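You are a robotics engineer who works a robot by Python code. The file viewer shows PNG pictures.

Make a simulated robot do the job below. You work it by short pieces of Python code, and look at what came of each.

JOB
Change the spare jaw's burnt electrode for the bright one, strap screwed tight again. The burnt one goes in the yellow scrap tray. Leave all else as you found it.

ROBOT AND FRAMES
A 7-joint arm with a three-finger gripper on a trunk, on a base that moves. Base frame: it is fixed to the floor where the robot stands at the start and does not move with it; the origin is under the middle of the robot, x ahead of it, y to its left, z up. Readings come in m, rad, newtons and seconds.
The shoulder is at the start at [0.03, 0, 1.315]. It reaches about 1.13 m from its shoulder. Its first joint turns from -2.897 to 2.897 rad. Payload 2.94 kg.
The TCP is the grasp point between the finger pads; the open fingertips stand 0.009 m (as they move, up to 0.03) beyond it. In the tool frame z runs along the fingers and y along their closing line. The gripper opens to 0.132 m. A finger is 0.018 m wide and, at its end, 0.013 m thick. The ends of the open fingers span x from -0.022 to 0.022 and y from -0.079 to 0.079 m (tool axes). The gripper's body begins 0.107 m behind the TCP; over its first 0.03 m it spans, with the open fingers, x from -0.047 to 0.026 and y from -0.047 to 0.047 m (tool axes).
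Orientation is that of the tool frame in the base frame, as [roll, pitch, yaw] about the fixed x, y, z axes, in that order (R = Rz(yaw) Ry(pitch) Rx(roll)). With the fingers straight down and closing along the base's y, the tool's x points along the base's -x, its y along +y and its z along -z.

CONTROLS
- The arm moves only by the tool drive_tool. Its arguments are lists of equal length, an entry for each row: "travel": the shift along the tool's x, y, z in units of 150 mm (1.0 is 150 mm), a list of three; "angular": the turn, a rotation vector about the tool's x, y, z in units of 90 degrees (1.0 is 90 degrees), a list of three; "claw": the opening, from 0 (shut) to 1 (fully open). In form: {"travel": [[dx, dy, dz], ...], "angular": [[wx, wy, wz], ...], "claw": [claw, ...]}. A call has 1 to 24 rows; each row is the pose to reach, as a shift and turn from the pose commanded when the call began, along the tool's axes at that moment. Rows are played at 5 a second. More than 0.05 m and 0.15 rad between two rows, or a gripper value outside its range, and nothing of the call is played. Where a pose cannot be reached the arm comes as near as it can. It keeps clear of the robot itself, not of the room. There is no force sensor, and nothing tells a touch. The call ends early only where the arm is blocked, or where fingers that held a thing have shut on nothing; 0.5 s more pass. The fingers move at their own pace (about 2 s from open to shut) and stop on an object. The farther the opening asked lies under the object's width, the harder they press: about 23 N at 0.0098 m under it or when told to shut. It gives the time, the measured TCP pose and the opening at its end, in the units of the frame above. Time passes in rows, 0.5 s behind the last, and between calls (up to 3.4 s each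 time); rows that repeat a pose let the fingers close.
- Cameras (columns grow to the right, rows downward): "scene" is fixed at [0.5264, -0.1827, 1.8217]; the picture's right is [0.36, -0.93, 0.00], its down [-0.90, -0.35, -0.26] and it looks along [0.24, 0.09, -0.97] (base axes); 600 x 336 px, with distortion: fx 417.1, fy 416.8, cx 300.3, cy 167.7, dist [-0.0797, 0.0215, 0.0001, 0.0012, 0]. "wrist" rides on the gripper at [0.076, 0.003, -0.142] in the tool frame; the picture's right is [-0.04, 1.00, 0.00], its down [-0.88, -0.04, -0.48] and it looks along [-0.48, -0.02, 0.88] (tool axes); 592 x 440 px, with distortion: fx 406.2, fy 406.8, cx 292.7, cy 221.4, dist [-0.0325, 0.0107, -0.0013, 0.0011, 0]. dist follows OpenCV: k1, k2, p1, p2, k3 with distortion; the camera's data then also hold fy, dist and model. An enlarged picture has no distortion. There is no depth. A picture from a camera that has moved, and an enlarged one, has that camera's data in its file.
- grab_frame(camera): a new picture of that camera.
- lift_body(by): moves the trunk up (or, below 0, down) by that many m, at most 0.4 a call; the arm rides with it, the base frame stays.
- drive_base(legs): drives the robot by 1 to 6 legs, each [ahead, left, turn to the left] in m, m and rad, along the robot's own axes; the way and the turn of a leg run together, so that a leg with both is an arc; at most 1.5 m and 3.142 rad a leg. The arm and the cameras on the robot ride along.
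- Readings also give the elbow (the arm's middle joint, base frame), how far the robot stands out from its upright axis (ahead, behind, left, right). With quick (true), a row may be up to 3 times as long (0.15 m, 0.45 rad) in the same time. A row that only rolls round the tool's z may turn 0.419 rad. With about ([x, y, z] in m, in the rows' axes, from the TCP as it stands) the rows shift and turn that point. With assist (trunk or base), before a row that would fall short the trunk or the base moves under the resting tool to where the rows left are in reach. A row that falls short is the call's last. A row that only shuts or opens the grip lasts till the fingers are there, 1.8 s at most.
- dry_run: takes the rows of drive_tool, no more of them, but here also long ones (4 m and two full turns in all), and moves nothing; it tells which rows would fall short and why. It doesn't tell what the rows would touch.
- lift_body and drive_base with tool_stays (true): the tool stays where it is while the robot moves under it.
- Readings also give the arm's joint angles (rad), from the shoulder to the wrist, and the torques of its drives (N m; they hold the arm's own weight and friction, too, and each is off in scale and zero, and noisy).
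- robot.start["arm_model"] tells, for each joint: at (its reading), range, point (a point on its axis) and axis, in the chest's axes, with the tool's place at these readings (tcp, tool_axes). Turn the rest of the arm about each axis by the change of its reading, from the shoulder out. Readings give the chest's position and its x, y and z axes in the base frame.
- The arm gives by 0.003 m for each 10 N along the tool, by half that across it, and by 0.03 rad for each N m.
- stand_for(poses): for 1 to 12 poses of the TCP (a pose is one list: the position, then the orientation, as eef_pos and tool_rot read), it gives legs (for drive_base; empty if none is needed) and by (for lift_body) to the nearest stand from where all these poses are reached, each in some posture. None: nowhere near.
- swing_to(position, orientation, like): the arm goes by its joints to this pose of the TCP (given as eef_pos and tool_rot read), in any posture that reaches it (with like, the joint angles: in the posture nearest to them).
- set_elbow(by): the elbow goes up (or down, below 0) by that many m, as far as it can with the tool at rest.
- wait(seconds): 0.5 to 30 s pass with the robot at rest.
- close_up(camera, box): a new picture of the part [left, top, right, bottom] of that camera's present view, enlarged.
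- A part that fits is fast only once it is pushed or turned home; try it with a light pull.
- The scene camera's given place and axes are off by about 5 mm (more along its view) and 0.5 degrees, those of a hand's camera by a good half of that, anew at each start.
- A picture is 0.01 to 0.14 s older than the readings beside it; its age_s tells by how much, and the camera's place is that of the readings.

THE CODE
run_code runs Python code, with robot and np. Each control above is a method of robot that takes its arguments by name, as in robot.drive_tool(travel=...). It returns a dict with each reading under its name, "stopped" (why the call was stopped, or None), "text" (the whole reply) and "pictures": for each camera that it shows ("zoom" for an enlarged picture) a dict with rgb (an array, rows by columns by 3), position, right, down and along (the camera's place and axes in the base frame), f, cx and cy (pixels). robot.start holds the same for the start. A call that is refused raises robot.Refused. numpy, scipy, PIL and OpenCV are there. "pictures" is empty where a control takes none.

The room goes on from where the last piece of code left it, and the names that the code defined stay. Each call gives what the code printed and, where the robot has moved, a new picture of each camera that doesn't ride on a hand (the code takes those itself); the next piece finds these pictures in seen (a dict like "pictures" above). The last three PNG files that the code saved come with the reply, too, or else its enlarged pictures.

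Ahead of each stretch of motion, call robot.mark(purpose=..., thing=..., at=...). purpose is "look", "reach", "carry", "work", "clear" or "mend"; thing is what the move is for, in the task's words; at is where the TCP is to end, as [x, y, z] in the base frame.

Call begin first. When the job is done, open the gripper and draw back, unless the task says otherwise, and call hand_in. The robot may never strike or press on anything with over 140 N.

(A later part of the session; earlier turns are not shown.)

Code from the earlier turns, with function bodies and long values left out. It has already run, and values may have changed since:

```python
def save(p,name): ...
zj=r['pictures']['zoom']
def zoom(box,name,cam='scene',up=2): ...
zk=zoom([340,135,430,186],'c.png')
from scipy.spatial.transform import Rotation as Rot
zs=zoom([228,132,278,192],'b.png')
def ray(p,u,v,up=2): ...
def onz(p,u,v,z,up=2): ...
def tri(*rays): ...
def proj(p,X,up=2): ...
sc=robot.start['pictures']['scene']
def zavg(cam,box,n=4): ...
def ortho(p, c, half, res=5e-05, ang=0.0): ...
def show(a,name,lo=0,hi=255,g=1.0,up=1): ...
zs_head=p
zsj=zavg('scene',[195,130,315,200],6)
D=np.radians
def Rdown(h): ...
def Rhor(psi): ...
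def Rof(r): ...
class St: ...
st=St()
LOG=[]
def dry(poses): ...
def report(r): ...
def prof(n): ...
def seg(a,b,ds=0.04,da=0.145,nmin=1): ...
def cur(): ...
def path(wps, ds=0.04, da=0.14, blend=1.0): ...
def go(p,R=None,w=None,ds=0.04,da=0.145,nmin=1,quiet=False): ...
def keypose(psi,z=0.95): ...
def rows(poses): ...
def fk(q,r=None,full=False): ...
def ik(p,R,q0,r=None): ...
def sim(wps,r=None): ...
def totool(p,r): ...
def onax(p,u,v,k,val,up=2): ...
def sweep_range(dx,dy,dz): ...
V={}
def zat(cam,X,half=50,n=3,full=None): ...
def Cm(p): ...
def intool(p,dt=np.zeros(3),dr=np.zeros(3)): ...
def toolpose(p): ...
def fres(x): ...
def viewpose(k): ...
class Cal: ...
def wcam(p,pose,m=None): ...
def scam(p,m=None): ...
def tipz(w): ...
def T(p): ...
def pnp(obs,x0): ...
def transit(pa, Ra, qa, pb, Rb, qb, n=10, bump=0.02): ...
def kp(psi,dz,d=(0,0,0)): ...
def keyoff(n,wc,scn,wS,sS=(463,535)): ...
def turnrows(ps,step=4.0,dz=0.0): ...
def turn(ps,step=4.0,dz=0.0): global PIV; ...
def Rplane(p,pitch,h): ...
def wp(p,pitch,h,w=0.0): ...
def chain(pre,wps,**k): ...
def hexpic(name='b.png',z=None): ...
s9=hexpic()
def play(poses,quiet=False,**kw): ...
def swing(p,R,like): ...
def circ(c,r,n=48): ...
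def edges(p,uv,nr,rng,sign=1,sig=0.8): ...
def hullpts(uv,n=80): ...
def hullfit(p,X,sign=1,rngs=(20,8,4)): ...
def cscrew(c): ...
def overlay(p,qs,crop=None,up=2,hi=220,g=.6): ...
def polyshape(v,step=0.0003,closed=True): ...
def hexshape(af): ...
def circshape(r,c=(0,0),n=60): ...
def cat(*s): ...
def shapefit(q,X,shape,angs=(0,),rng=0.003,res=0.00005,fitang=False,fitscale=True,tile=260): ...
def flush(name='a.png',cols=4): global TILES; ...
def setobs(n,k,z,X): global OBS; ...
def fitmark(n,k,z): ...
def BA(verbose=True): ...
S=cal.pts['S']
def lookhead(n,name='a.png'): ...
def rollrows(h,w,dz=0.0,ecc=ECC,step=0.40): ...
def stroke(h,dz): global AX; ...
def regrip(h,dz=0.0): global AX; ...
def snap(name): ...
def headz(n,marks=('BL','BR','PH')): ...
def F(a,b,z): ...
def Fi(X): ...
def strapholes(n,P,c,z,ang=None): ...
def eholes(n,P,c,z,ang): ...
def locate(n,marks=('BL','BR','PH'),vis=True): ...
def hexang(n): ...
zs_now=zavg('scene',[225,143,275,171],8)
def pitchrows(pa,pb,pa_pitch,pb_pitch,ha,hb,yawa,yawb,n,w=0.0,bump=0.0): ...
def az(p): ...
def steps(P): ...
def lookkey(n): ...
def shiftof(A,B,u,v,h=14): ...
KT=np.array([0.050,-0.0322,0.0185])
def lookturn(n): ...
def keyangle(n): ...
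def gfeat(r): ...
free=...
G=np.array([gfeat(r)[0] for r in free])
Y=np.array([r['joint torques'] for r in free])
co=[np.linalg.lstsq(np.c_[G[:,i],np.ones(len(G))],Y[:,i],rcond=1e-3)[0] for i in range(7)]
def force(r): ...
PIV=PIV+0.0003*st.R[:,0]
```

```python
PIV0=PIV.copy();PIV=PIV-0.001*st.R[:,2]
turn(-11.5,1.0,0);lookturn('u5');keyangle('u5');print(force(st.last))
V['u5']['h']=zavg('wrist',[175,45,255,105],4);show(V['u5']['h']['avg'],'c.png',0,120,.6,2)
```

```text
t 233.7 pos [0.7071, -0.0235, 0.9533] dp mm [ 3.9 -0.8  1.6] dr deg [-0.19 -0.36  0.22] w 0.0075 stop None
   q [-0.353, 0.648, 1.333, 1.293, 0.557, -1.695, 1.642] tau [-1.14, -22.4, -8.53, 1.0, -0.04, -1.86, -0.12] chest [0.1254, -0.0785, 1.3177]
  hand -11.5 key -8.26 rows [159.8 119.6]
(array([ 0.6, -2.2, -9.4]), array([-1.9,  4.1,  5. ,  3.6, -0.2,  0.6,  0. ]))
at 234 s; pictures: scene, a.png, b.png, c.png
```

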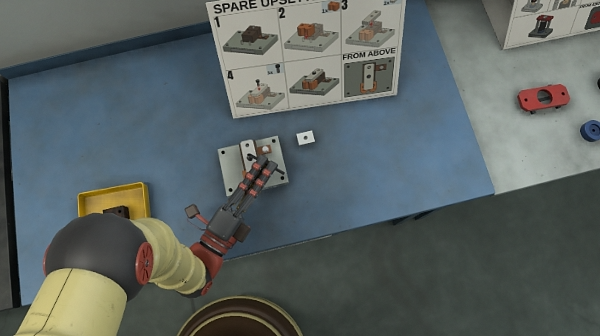

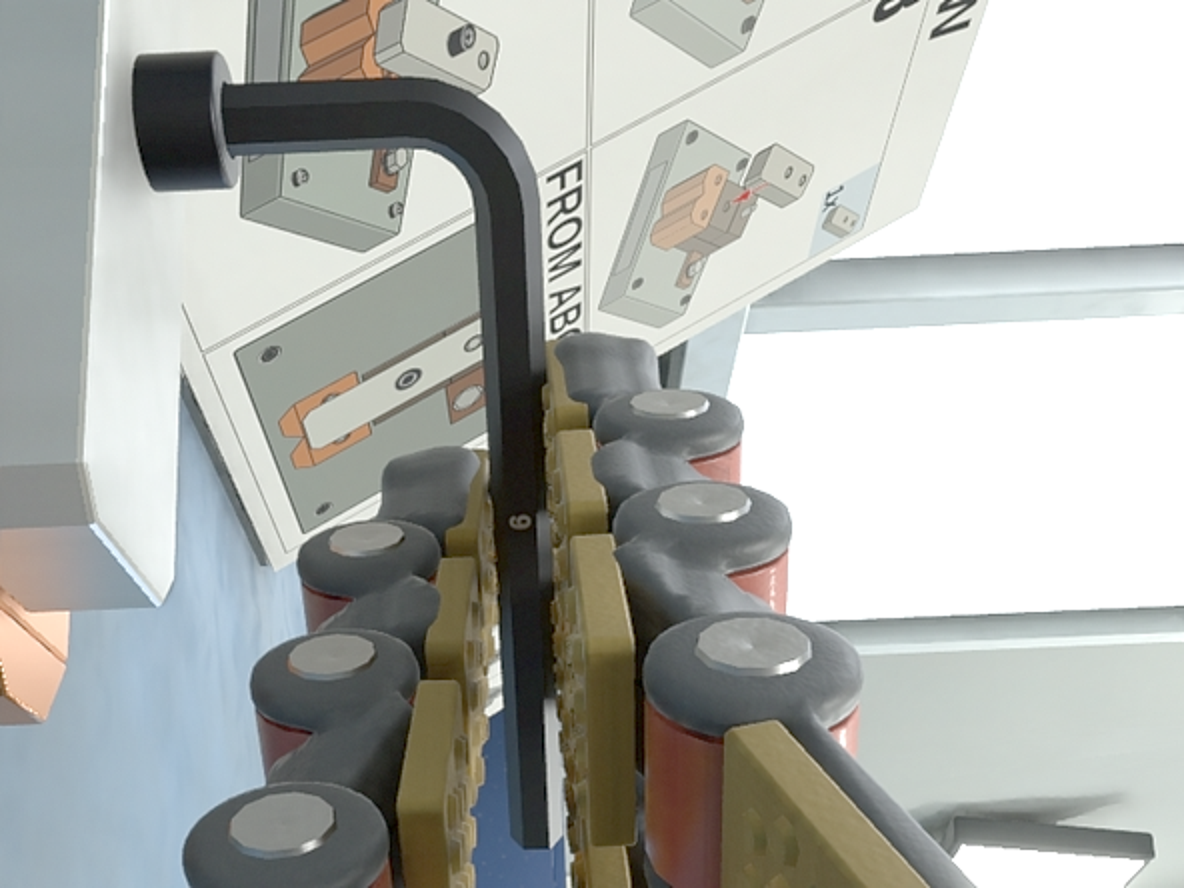

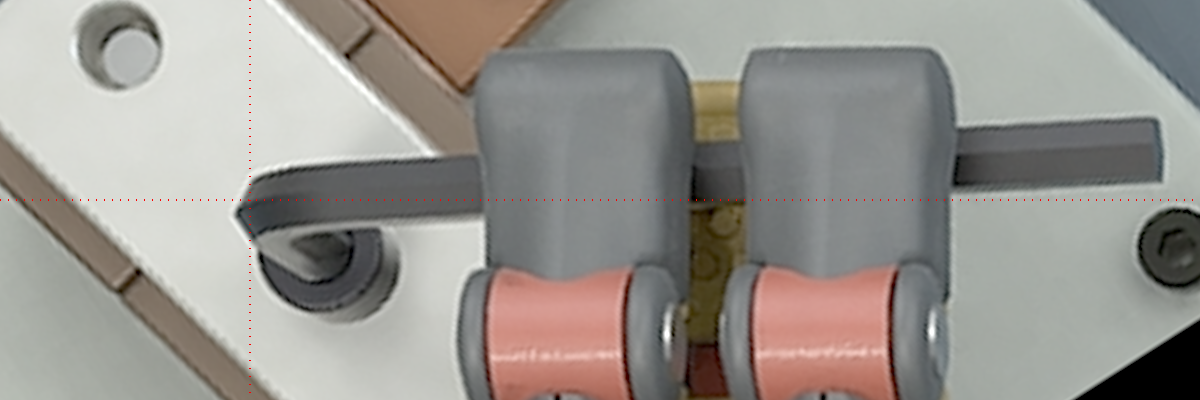

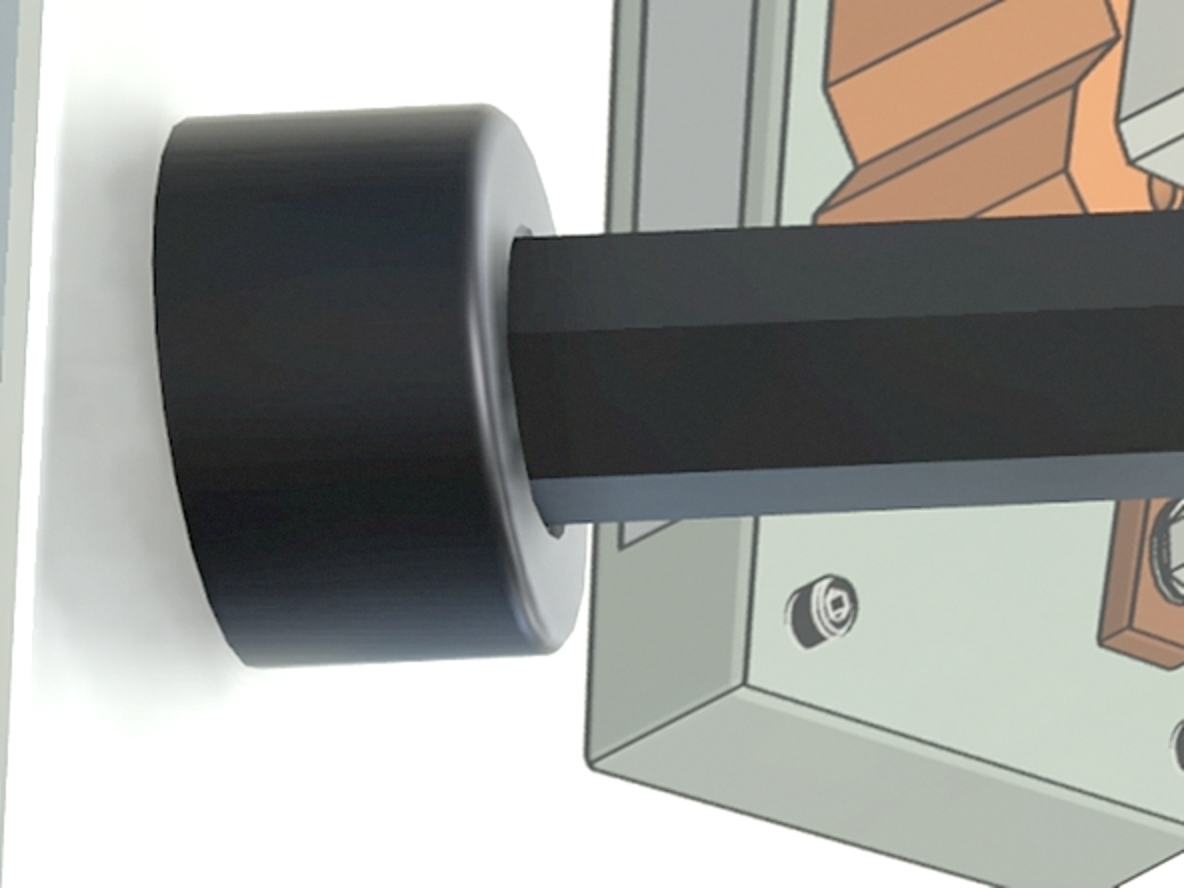

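```python
PIV=PIV+0.0032*st.R[:,2]
turn(-9.8,1.0,0.0008);lookturn('u6');keyangle('u6');print(force(st.last))
V['u6']['h']=zavg('wrist',[175,45,255,105],4);show(V['u6']['h']['avg'],'c.png',0,120,.6,2)
```

```text
t 234.8 pos [0.7083, -0.0244, 0.9528] dp mm [ 0.6 -0.2  0.3] dr deg [-0.14 -0.14  0.01] w 0.0068 stop None
   q [-0.328, 0.646, 1.335, 1.297, 0.506, -1.696, 1.637] tau [-0.57, -26.84, -11.73, -2.36, -0.47, -1.78, -0.28] chest [0.1242, -0.0783, 1.3171]
  hand -9.8 key -7.18 rows [160.5 128. ]
(array([ 2.1, -2.1, -0.9]), array([-1.4, -0.3,  1.8,  0.2, -0.6,  0.7, -0.1]))
at 235 s; pictures: scene, a.png, b.png, c.png
```

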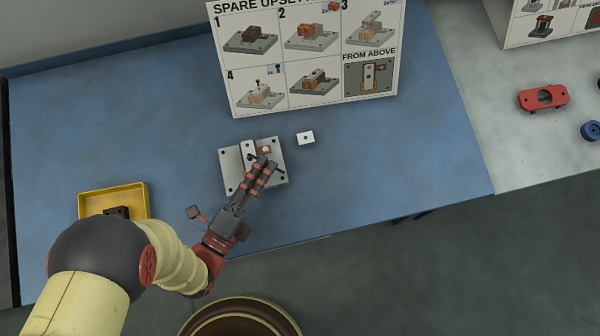

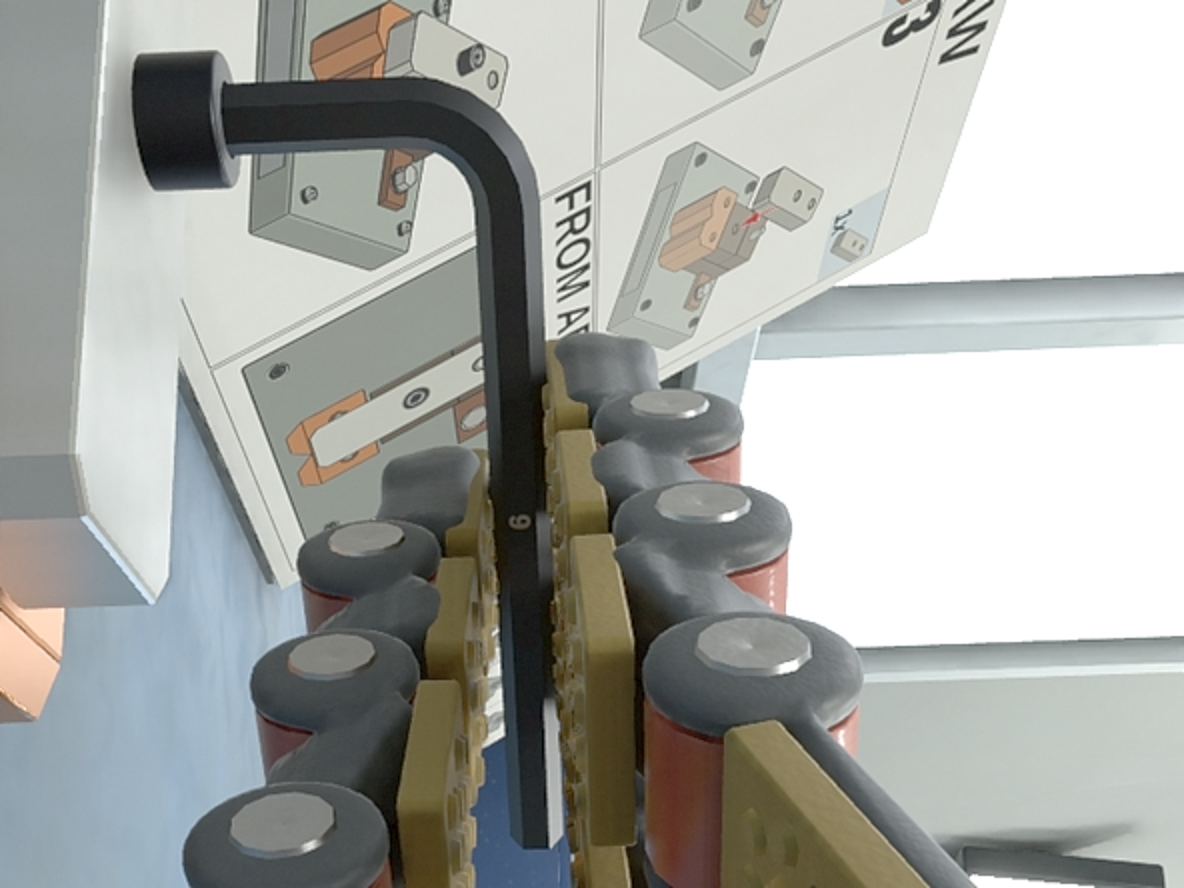

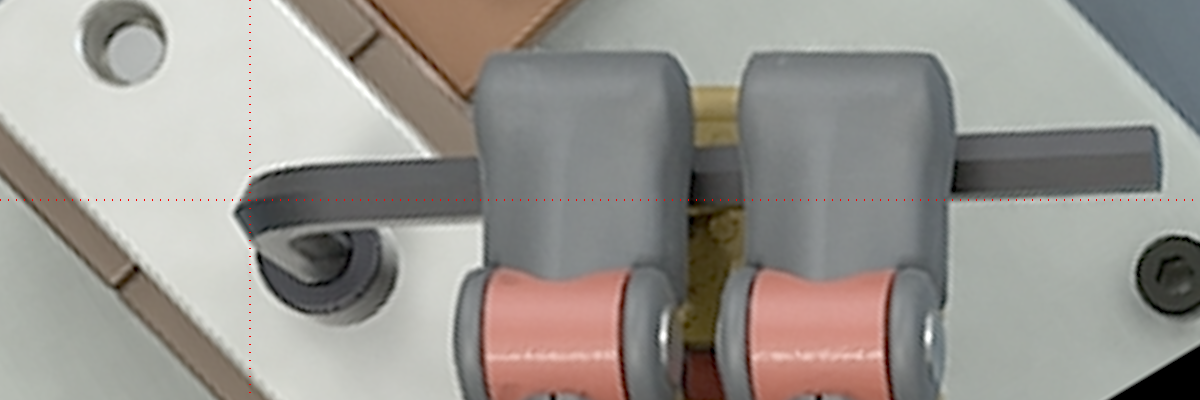

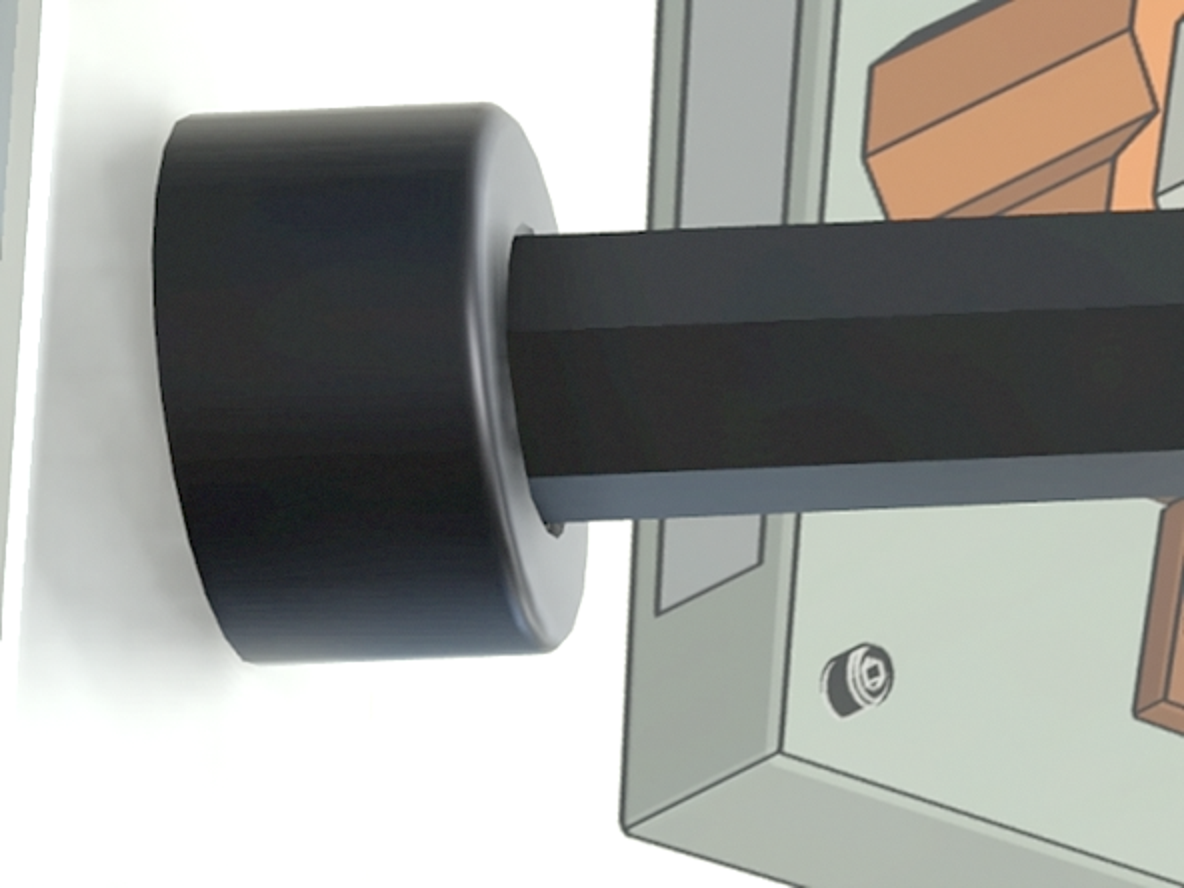

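```python
robot.mark(purpose='carry',thing='hex key back to its place',at=[0.845,-0.271,0.878])
PIV=PIV-0.0003*st.R[:,0]
turn(-8.8,0.5,0.0038);print(force(st.last));snap('u7')
V['u7']['h']=zavg('wrist',[175,45,255,105],4);show(V['u7']['h']['avg'],'c.png',0,120,.6,2)
```

```text
t 235.7 pos [0.7074, -0.0252, 0.9569] dp mm [-1.1 -0.3  0.6] dr deg [-0.17  0.04  0.16] w 0.0068 stop None
   q [-0.311, 0.627, 1.339, 1.314, 0.466, -1.698, 1.632] tau [1.93, -27.24, -12.29, -2.41, 0.72, -2.82, -0.03] chest [0.1246, -0.0778, 1.3171]
(array([-2.3,  1.8, -1.4]), array([ 1.1, -0.9,  1.3,  0.2,  0.6, -0.4,  0.1]))
at 236 s; pictures: scene, c.png
```

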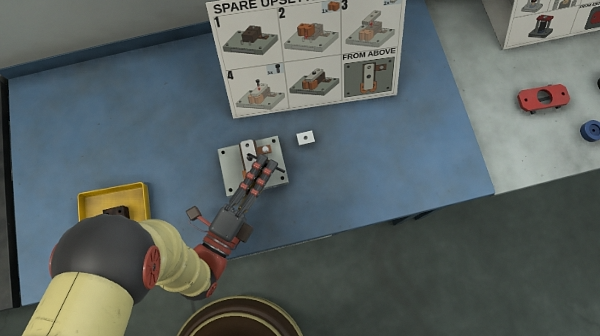

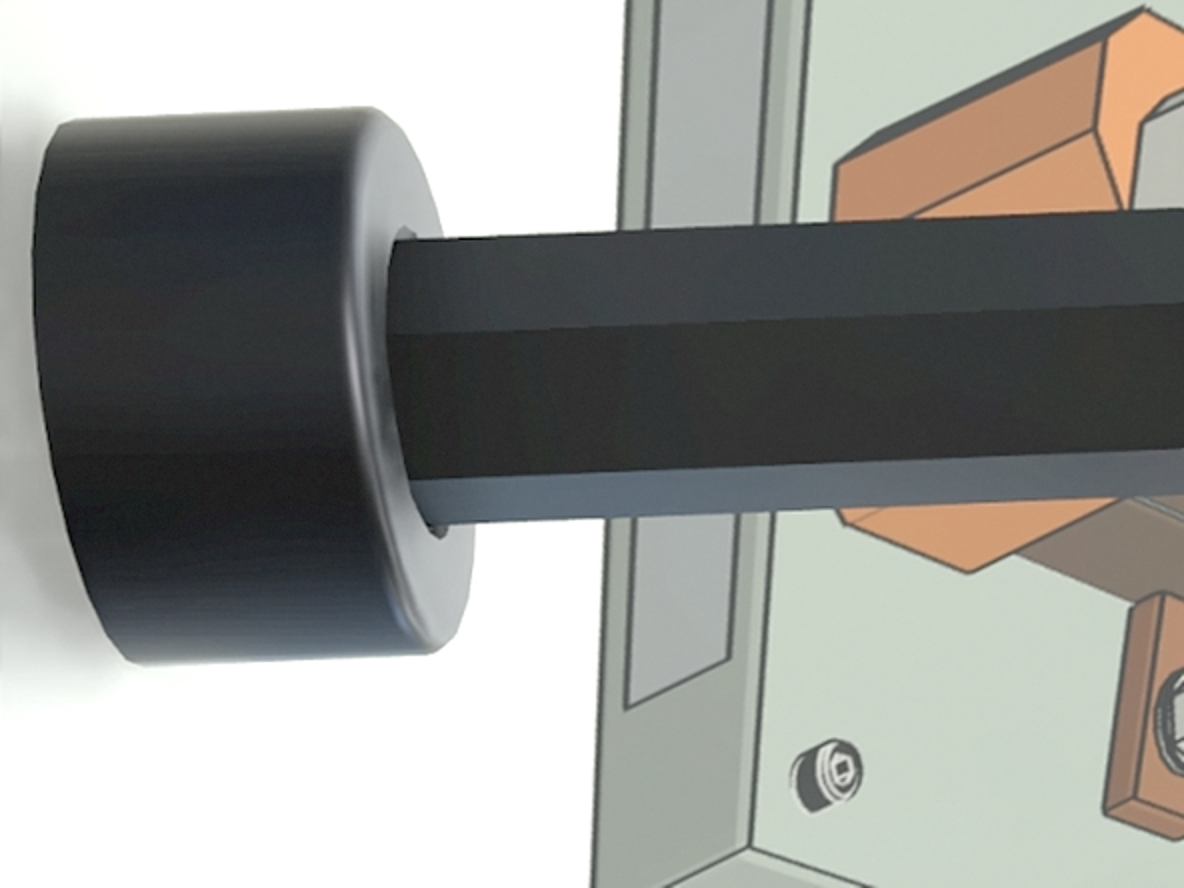

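```python
p0=st.p+0.0003*st.R[:,0]
play([(p0+[0,0,d],st.R,0.0) for d in(0.002,0.005,0.012,0.022,0.028)])
snap('z0');V['z0']['a']=zavg('wrist',[105,35,235,132],4);show(V['z0']['a']['avg'],'a.png',0,120,.6,2)
show(V['z0']['full']['rgb'],'c.png',0,220,.7,2)
zs_end=zavg('scene',[225,143,275,171],8)
X,_,s=shapefit(scam(zs_end),S,cat(circshape(0.00375),circshape(0.0064)),rng=0.001);print(Fi(X)*1e3);TILES=[]
show(np.hstack([ortho(scam(z),S,0.007,0.000035) for z in(zs_head,zs_now,zs_end)]),'b.png',0,70,.8)
Rh=Rdown(-2.92);ph=np.array([0.8034,-0.2688,0.8785])+0.0417*Rh[:,0];pab=ph+[0,0,0.045]
P2=pitchrows(st.p,pab,90,0,90,-2.92-az(pab),0,0,20,bump=0.025)
y0=st.psi-az(st.p)
P2=[(p,Rot.from_euler('z',D(y0*np.clip(1-t/0.5,0,1))).as_matrix()@R,w) for (p,R,w),t in zip(P2,prof(20))]
P2+=[(ph+[0,0,d],Rh,0.0) for d in(0.03,0.017,0.009)]
print(steps([cur()]+P2));r=dry(P2)
for p,R,w in P2[::3]:
    pts=np.array([p+R@k for k in(KT,[-.042,0,.022],[.05,0,.02],[.022,-.016,.03],[-.022,-.016,.03])]);print(p,pts[:,2].min().round(3))
```

```text
t 237.0 pos [0.7086, -0.0245, 0.985] dp mm [0.1 0.1 0.7] dr deg [-0.23 -0.01  0.1 ] w 0.0068 stop None
   q [-0.311, 0.541, 1.337, 1.386, 0.466, -1.684, 1.627] tau [1.59, -25.18, -13.89, -3.39, 0.0, -2.57, -0.2] chest [0.124, -0.0781, 1.3172]
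[ -0.2417   0.1354 925.4115]
0.12659784923742473
every row is in reach
[ 0.711  -0.0292  0.9846] 0.953
[ 0.7313 -0.0657  0.9866] 0.959
[ 0.754  -0.1067  0.9857] 0.95
[ 0.7768 -0.1478  0.9789] 0.939
[ 0.7995 -0.1888  0.9654] 0.926
[ 0.8223 -0.2299  0.9461] 0.91
[ 0.8425 -0.2664  0.9261] 0.895
[ 0.845  -0.2709  0.8955] 0.865
at 237 s; pictures: scene, a.png, c.png, b.png
```

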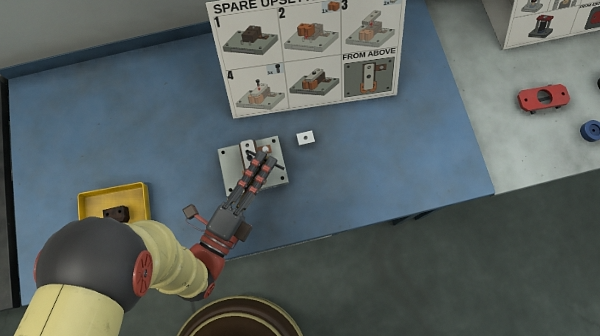

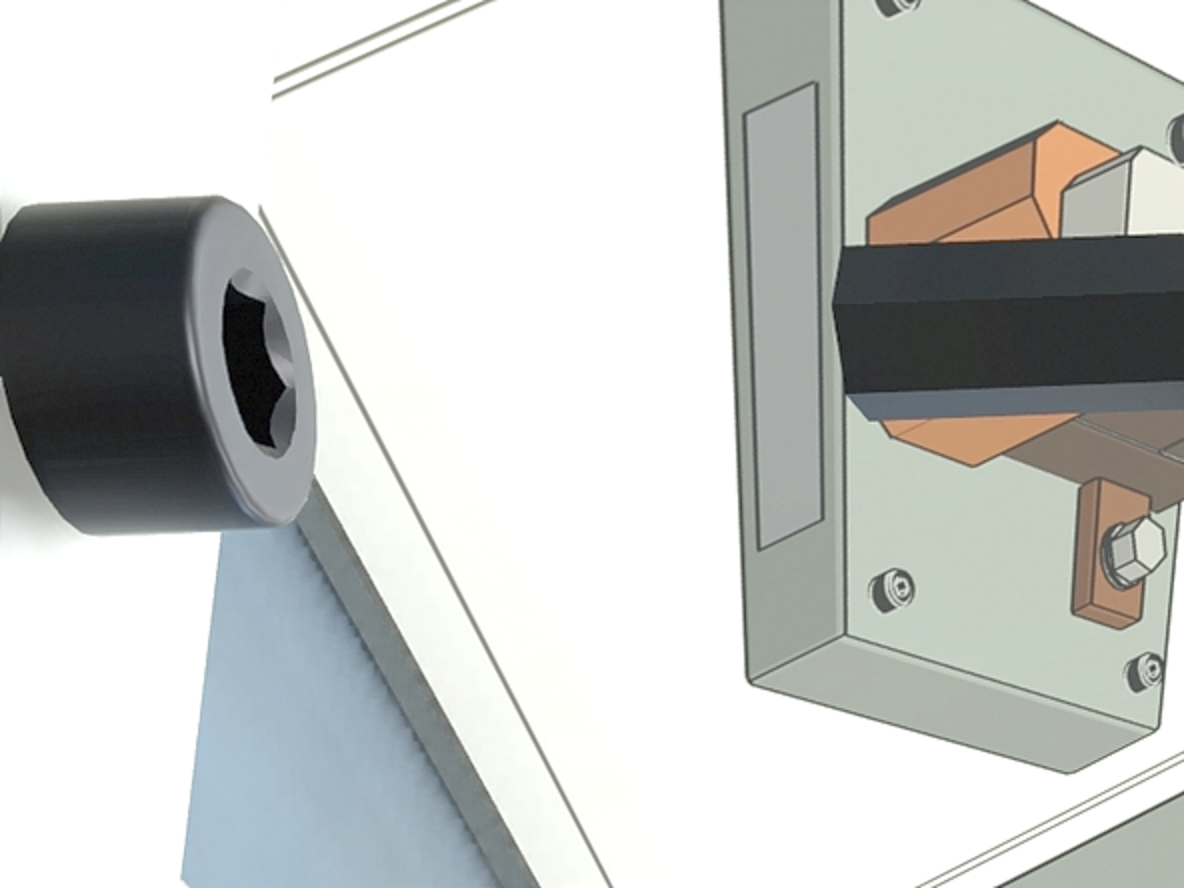

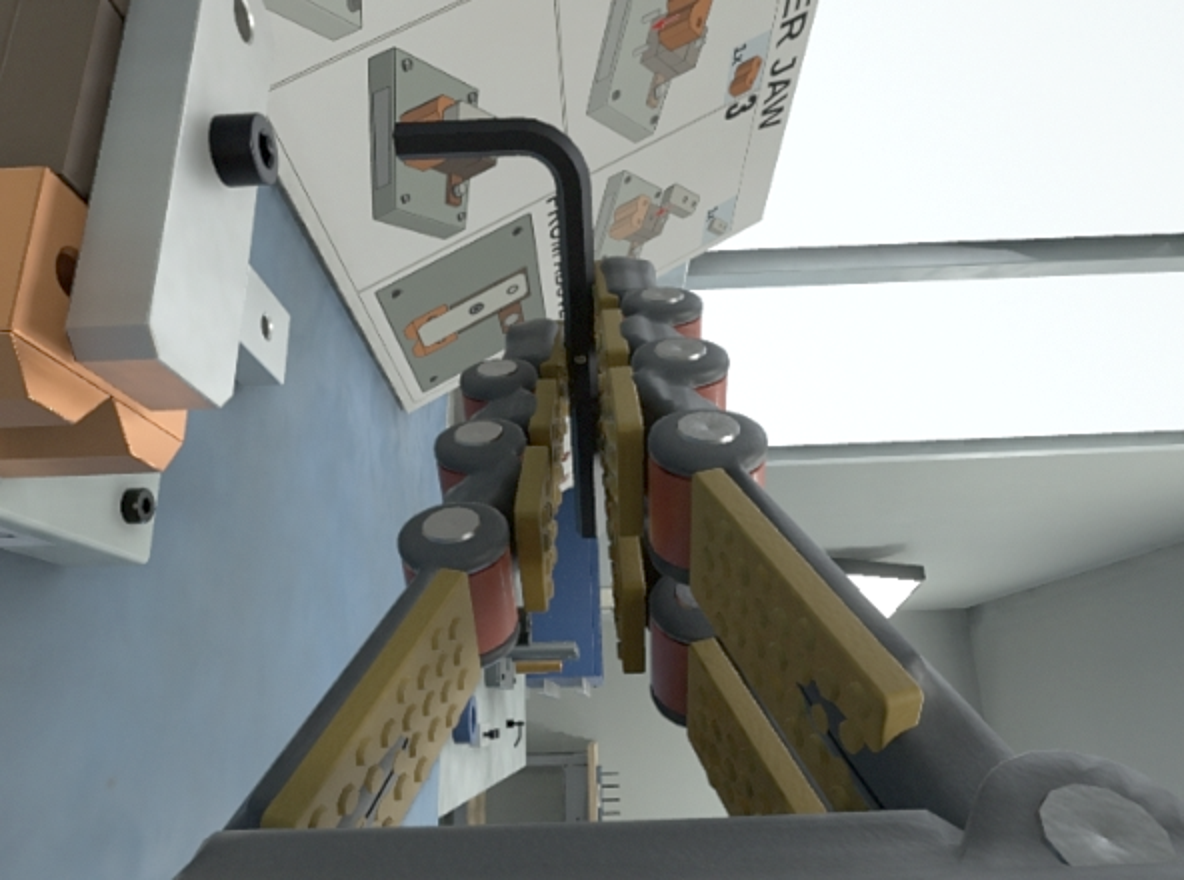

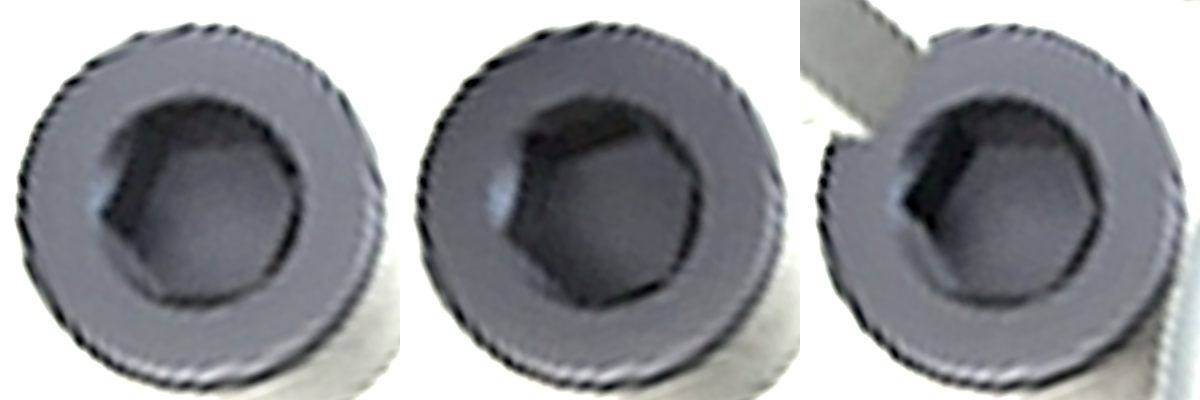

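```python
q=wcam(V['z0']['a'],viewpose('z0'));C0=onz(q,259,362,S[2])
for uv in[(231,282),(265,301),(287,386),(276,447)]:
    d=onz(q,*uv,S[2]-0.0002)-C0;print((np.degrees(np.arctan2(d[1],d[0])))%60-30)
play(P2);assert st.last['gripper_width']>0.005
play([(ph+[0,0,d],Rh,0.0) for d in(0.005,0.001,-0.001)]);print(force(st.last))
snap('z1');show(V['z1']['full']['rgb'],'c.png',0,220,.7,2)
```

```text
2.0166560032343597
-1.0870433019899295
-3.6795552878956457
-3.4066556717481404
t 242.6 pos [0.8455, -0.2711, 0.8875] dp mm [ 0.5 -0.2  0. ] dr deg [-0.16 -0.16 -0.12] w 0.0068 stop None
   q [0.271, 0.944, 0.475, 0.997, 0.0, 0.717, 2.923] tau [0.67, -44.34, -22.98, -12.3, -0.32, -0.21, -0.15] chest [0.1277, -0.0814, 1.3177]
t 243.5 pos [0.8461, -0.2709, 0.8781] dp mm [1.1 0.  0.6] dr deg [-0.04 -0.06 -0.12] w 0.0068 stop None
   q [0.271, 0.963, 0.473, 0.984, 0.002, 0.714, 2.922] tau [1.93, -44.53, -22.72, -11.09, -0.18, -0.16, -0.11] chest [0.1278, -0.0815, 1.3177]
(array([-0.6,  1. , -1.8]), array([ 1.1, -1.9, -0.3,  0.8, -0.1, -0.1, -0. ]))
at 243 s; pictures: scene, c.png
```

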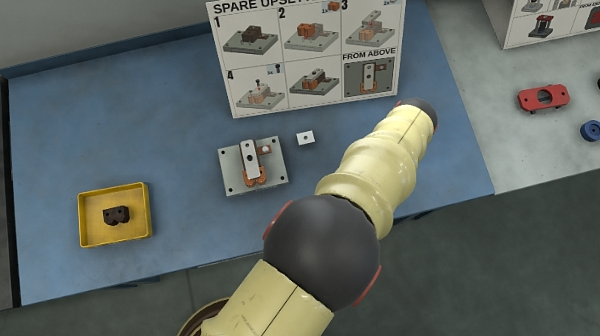

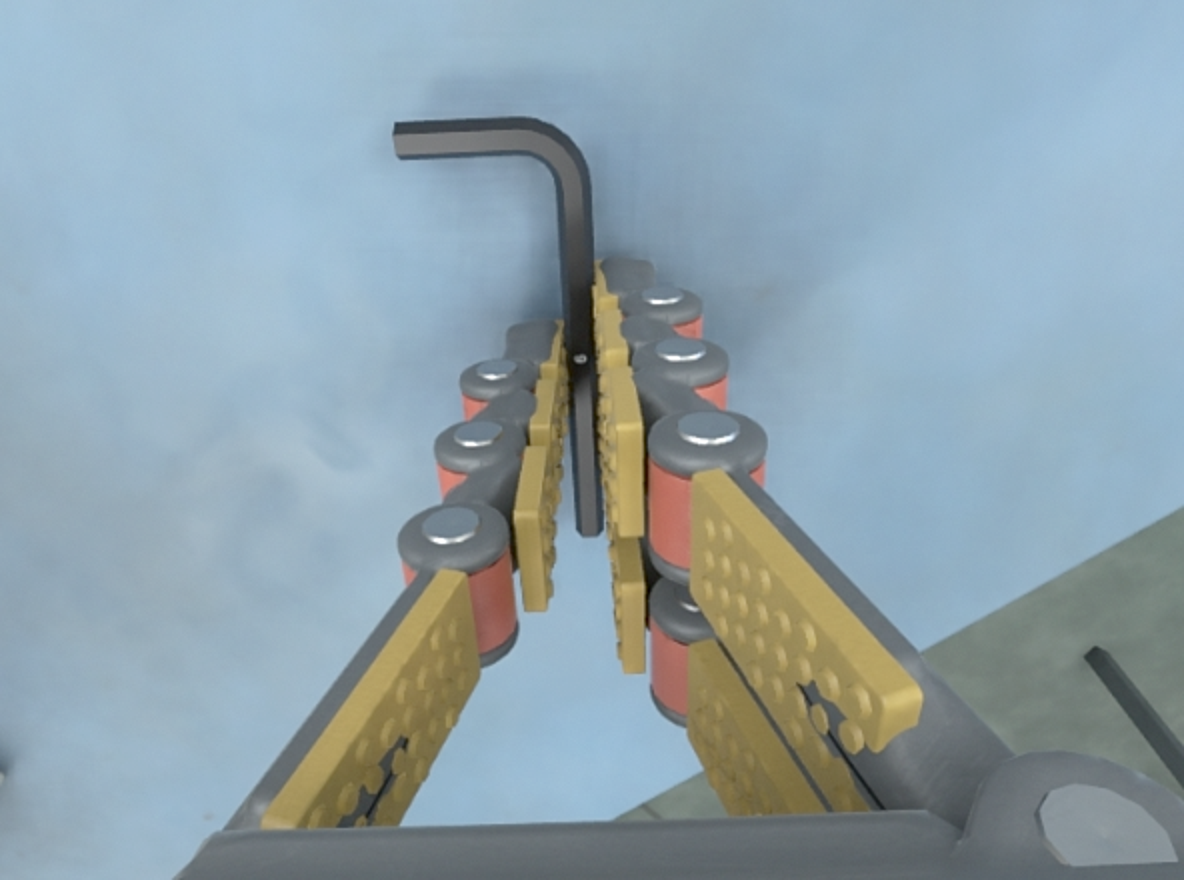

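```python
shp=cat(circshape(0.00375,n=90),circshape(0.0064,n=150));dirv=(S-scam(zs)['position']);k=-dirv[2]/np.linalg.norm(dirv[:2]);dirv=dirv[:2]/np.linalg.norm(dirv[:2])
for old,box in[(zs_head,[225,143,275,171]),(zs,[228,132,278,192]),(zj,[210,120,320,205]),(zsj,[195,130,315,200]),(s9,[235,138,285,166]),(zs_now,[225,143,275,171])]:
    new=zavg('scene',box,6);X=[shapefit(scam(z),S,shp,rng=0.0006,res=0.00003)[0] for z in(old,new)];d=(X[1]-X[0])[:2]
    print(box,'now minus then, mm: height',round(d@dirv*k*1e3,3),'cross',round(float(dirv[0]*d[1]-dirv[1]*d[0])*1e3,3))
TILES=[]
```

```text
[225, 143, 275, 171] now minus then, mm: height -0.013 cross 0.002
[228, 132, 278, 192] now minus then, mm: height 0.01 cross -0.002
[210, 120, 320, 205] now minus then, mm: height -0.014 cross 0.009
[195, 130, 315, 200] now minus then, mm: height 0.011 cross 0.006
[235, 138, 285, 166] now minus then, mm: height -0.299 cross -0.009
[225, 143, 275, 171] now minus then, mm: height -0.02 cross -0.008
at 243 s; pictures: 934_zoom.png, 935_zoom.png, 936_zoom.png
```

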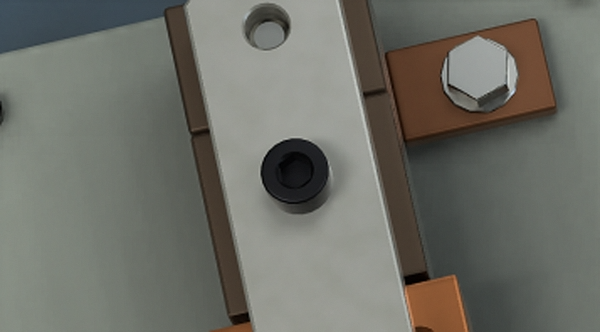

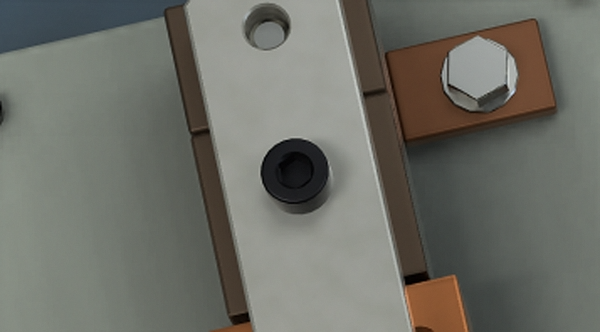

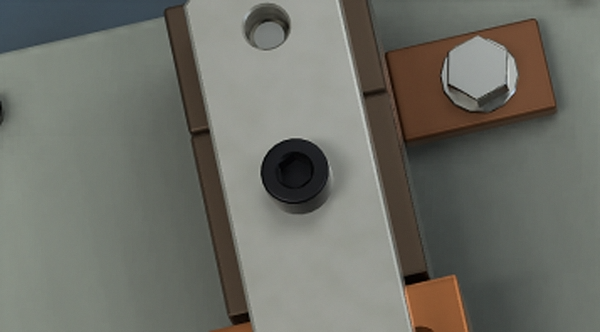

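```python
pend=np.array([0.66,-0.40,1.06])
robot.mark(purpose='clear',thing='hex key',at=pend.tolist())
play([(st.p.copy(),st.R,0.016)],quiet=True)
W=[(st.p+[0,0,0.04],st.R,0.025),(st.p+[-0.03,-0.02,0.10],Rdown(-1),0.06),(pend,Rdown(0),0.132)]
play(path(W,ds=0.03))
zk3=zavg('scene',[340,135,430,186],3);show(np.vstack([zk['rgb'],zk3['avg']]),'a.png',0,200,.7,1)
zf=zavg('scene',[60,110,330,262],3);show(zf['avg'],'b.png',0,220,.7,2)
show(np.vstack([sc['rgb'],robot.grab_frame(camera='scene')['pictures']['scene']['rgb']]),'c.png',0,255,.8,1)
```

```text
t 247.4 pos [0.6597, -0.4008, 1.0616] dp mm [-0.3 -0.8  1.6] dr deg [-0.15  0.06 -0.06] w 0.1318 stop None
   q [0.564, 0.396, 0.572, 1.454, 0.002, 0.714, 2.581] tau [0.48, -33.62, -21.35, -11.81, -0.2, -0.04, -0.1] chest [0.1247, -0.0823, 1.3177]
at 247 s; pictures: scene, a.png, b.png, c.png
```

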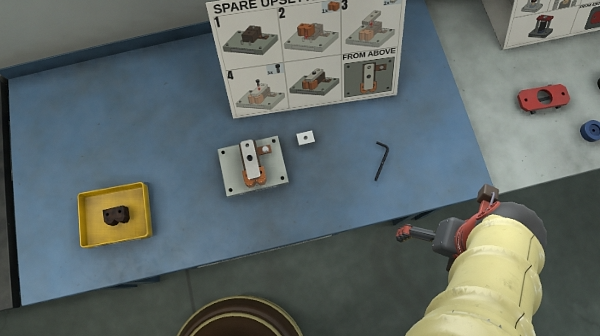

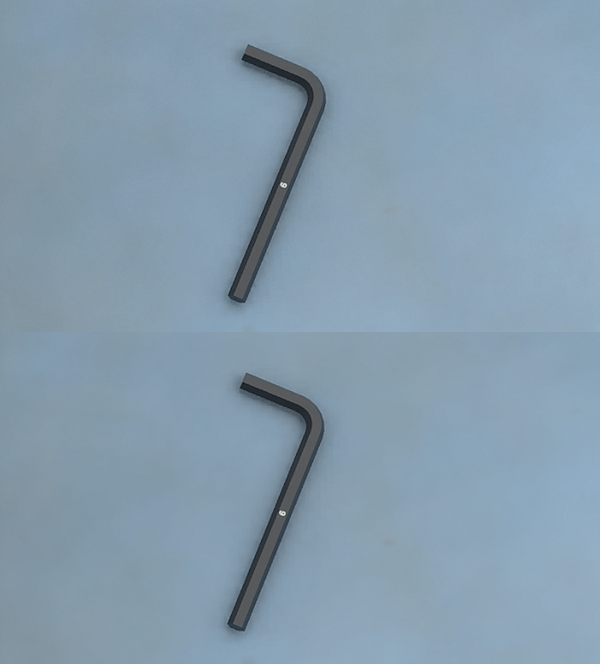

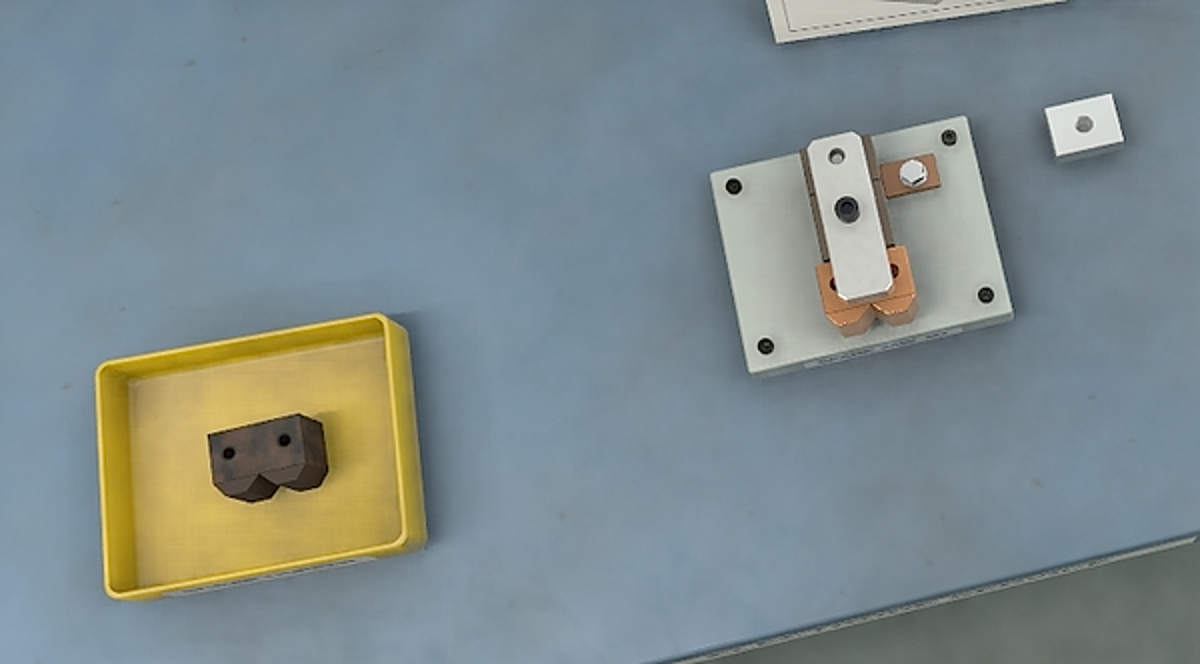

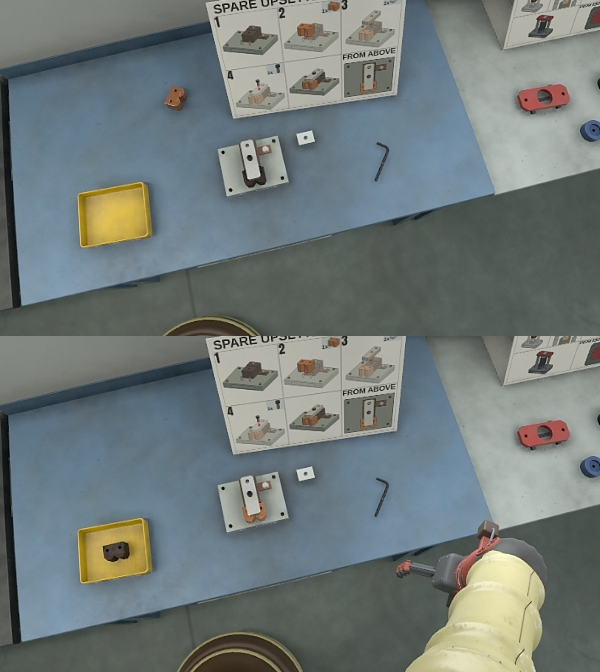

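```python
for old,box in[(zs_head,[225,143,275,171]),(zs,[228,132,278,192]),(zj,[210,120,320,205])]:
    new=zavg('scene',box,6);X=[shapefit(scam(z),S,shp,rng=0.0006,res=0.00003)[0] for z in(old,new)];d=(X[1]-X[0])[:2]
    print('now minus start, mm',round(d@dirv*k*1e3,3))
TILES=[]
show(np.vstack([zj['rgb'],new['avg']]),'a.png',0,220,.7,1)
```

```text
now minus start, mm -0.009
now minus start, mm 0.021
now minus start, mm -0.006
at 247 s; pictures: a.png
```

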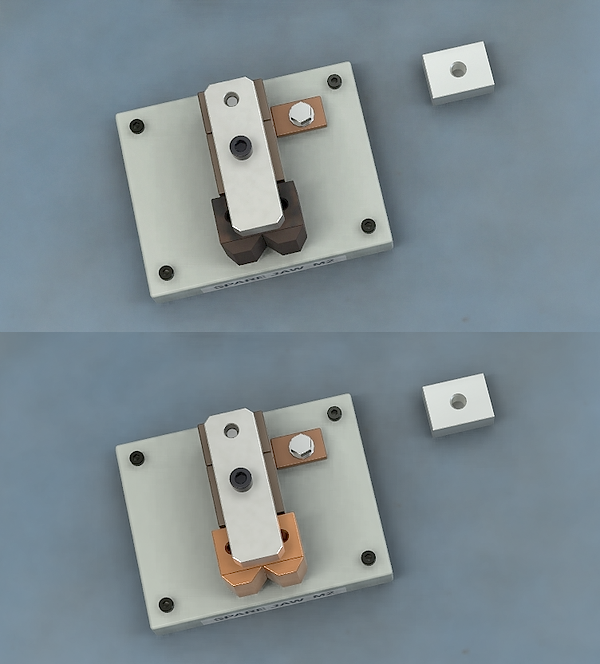

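Request:
hand_in()

```text
Handed in.
```

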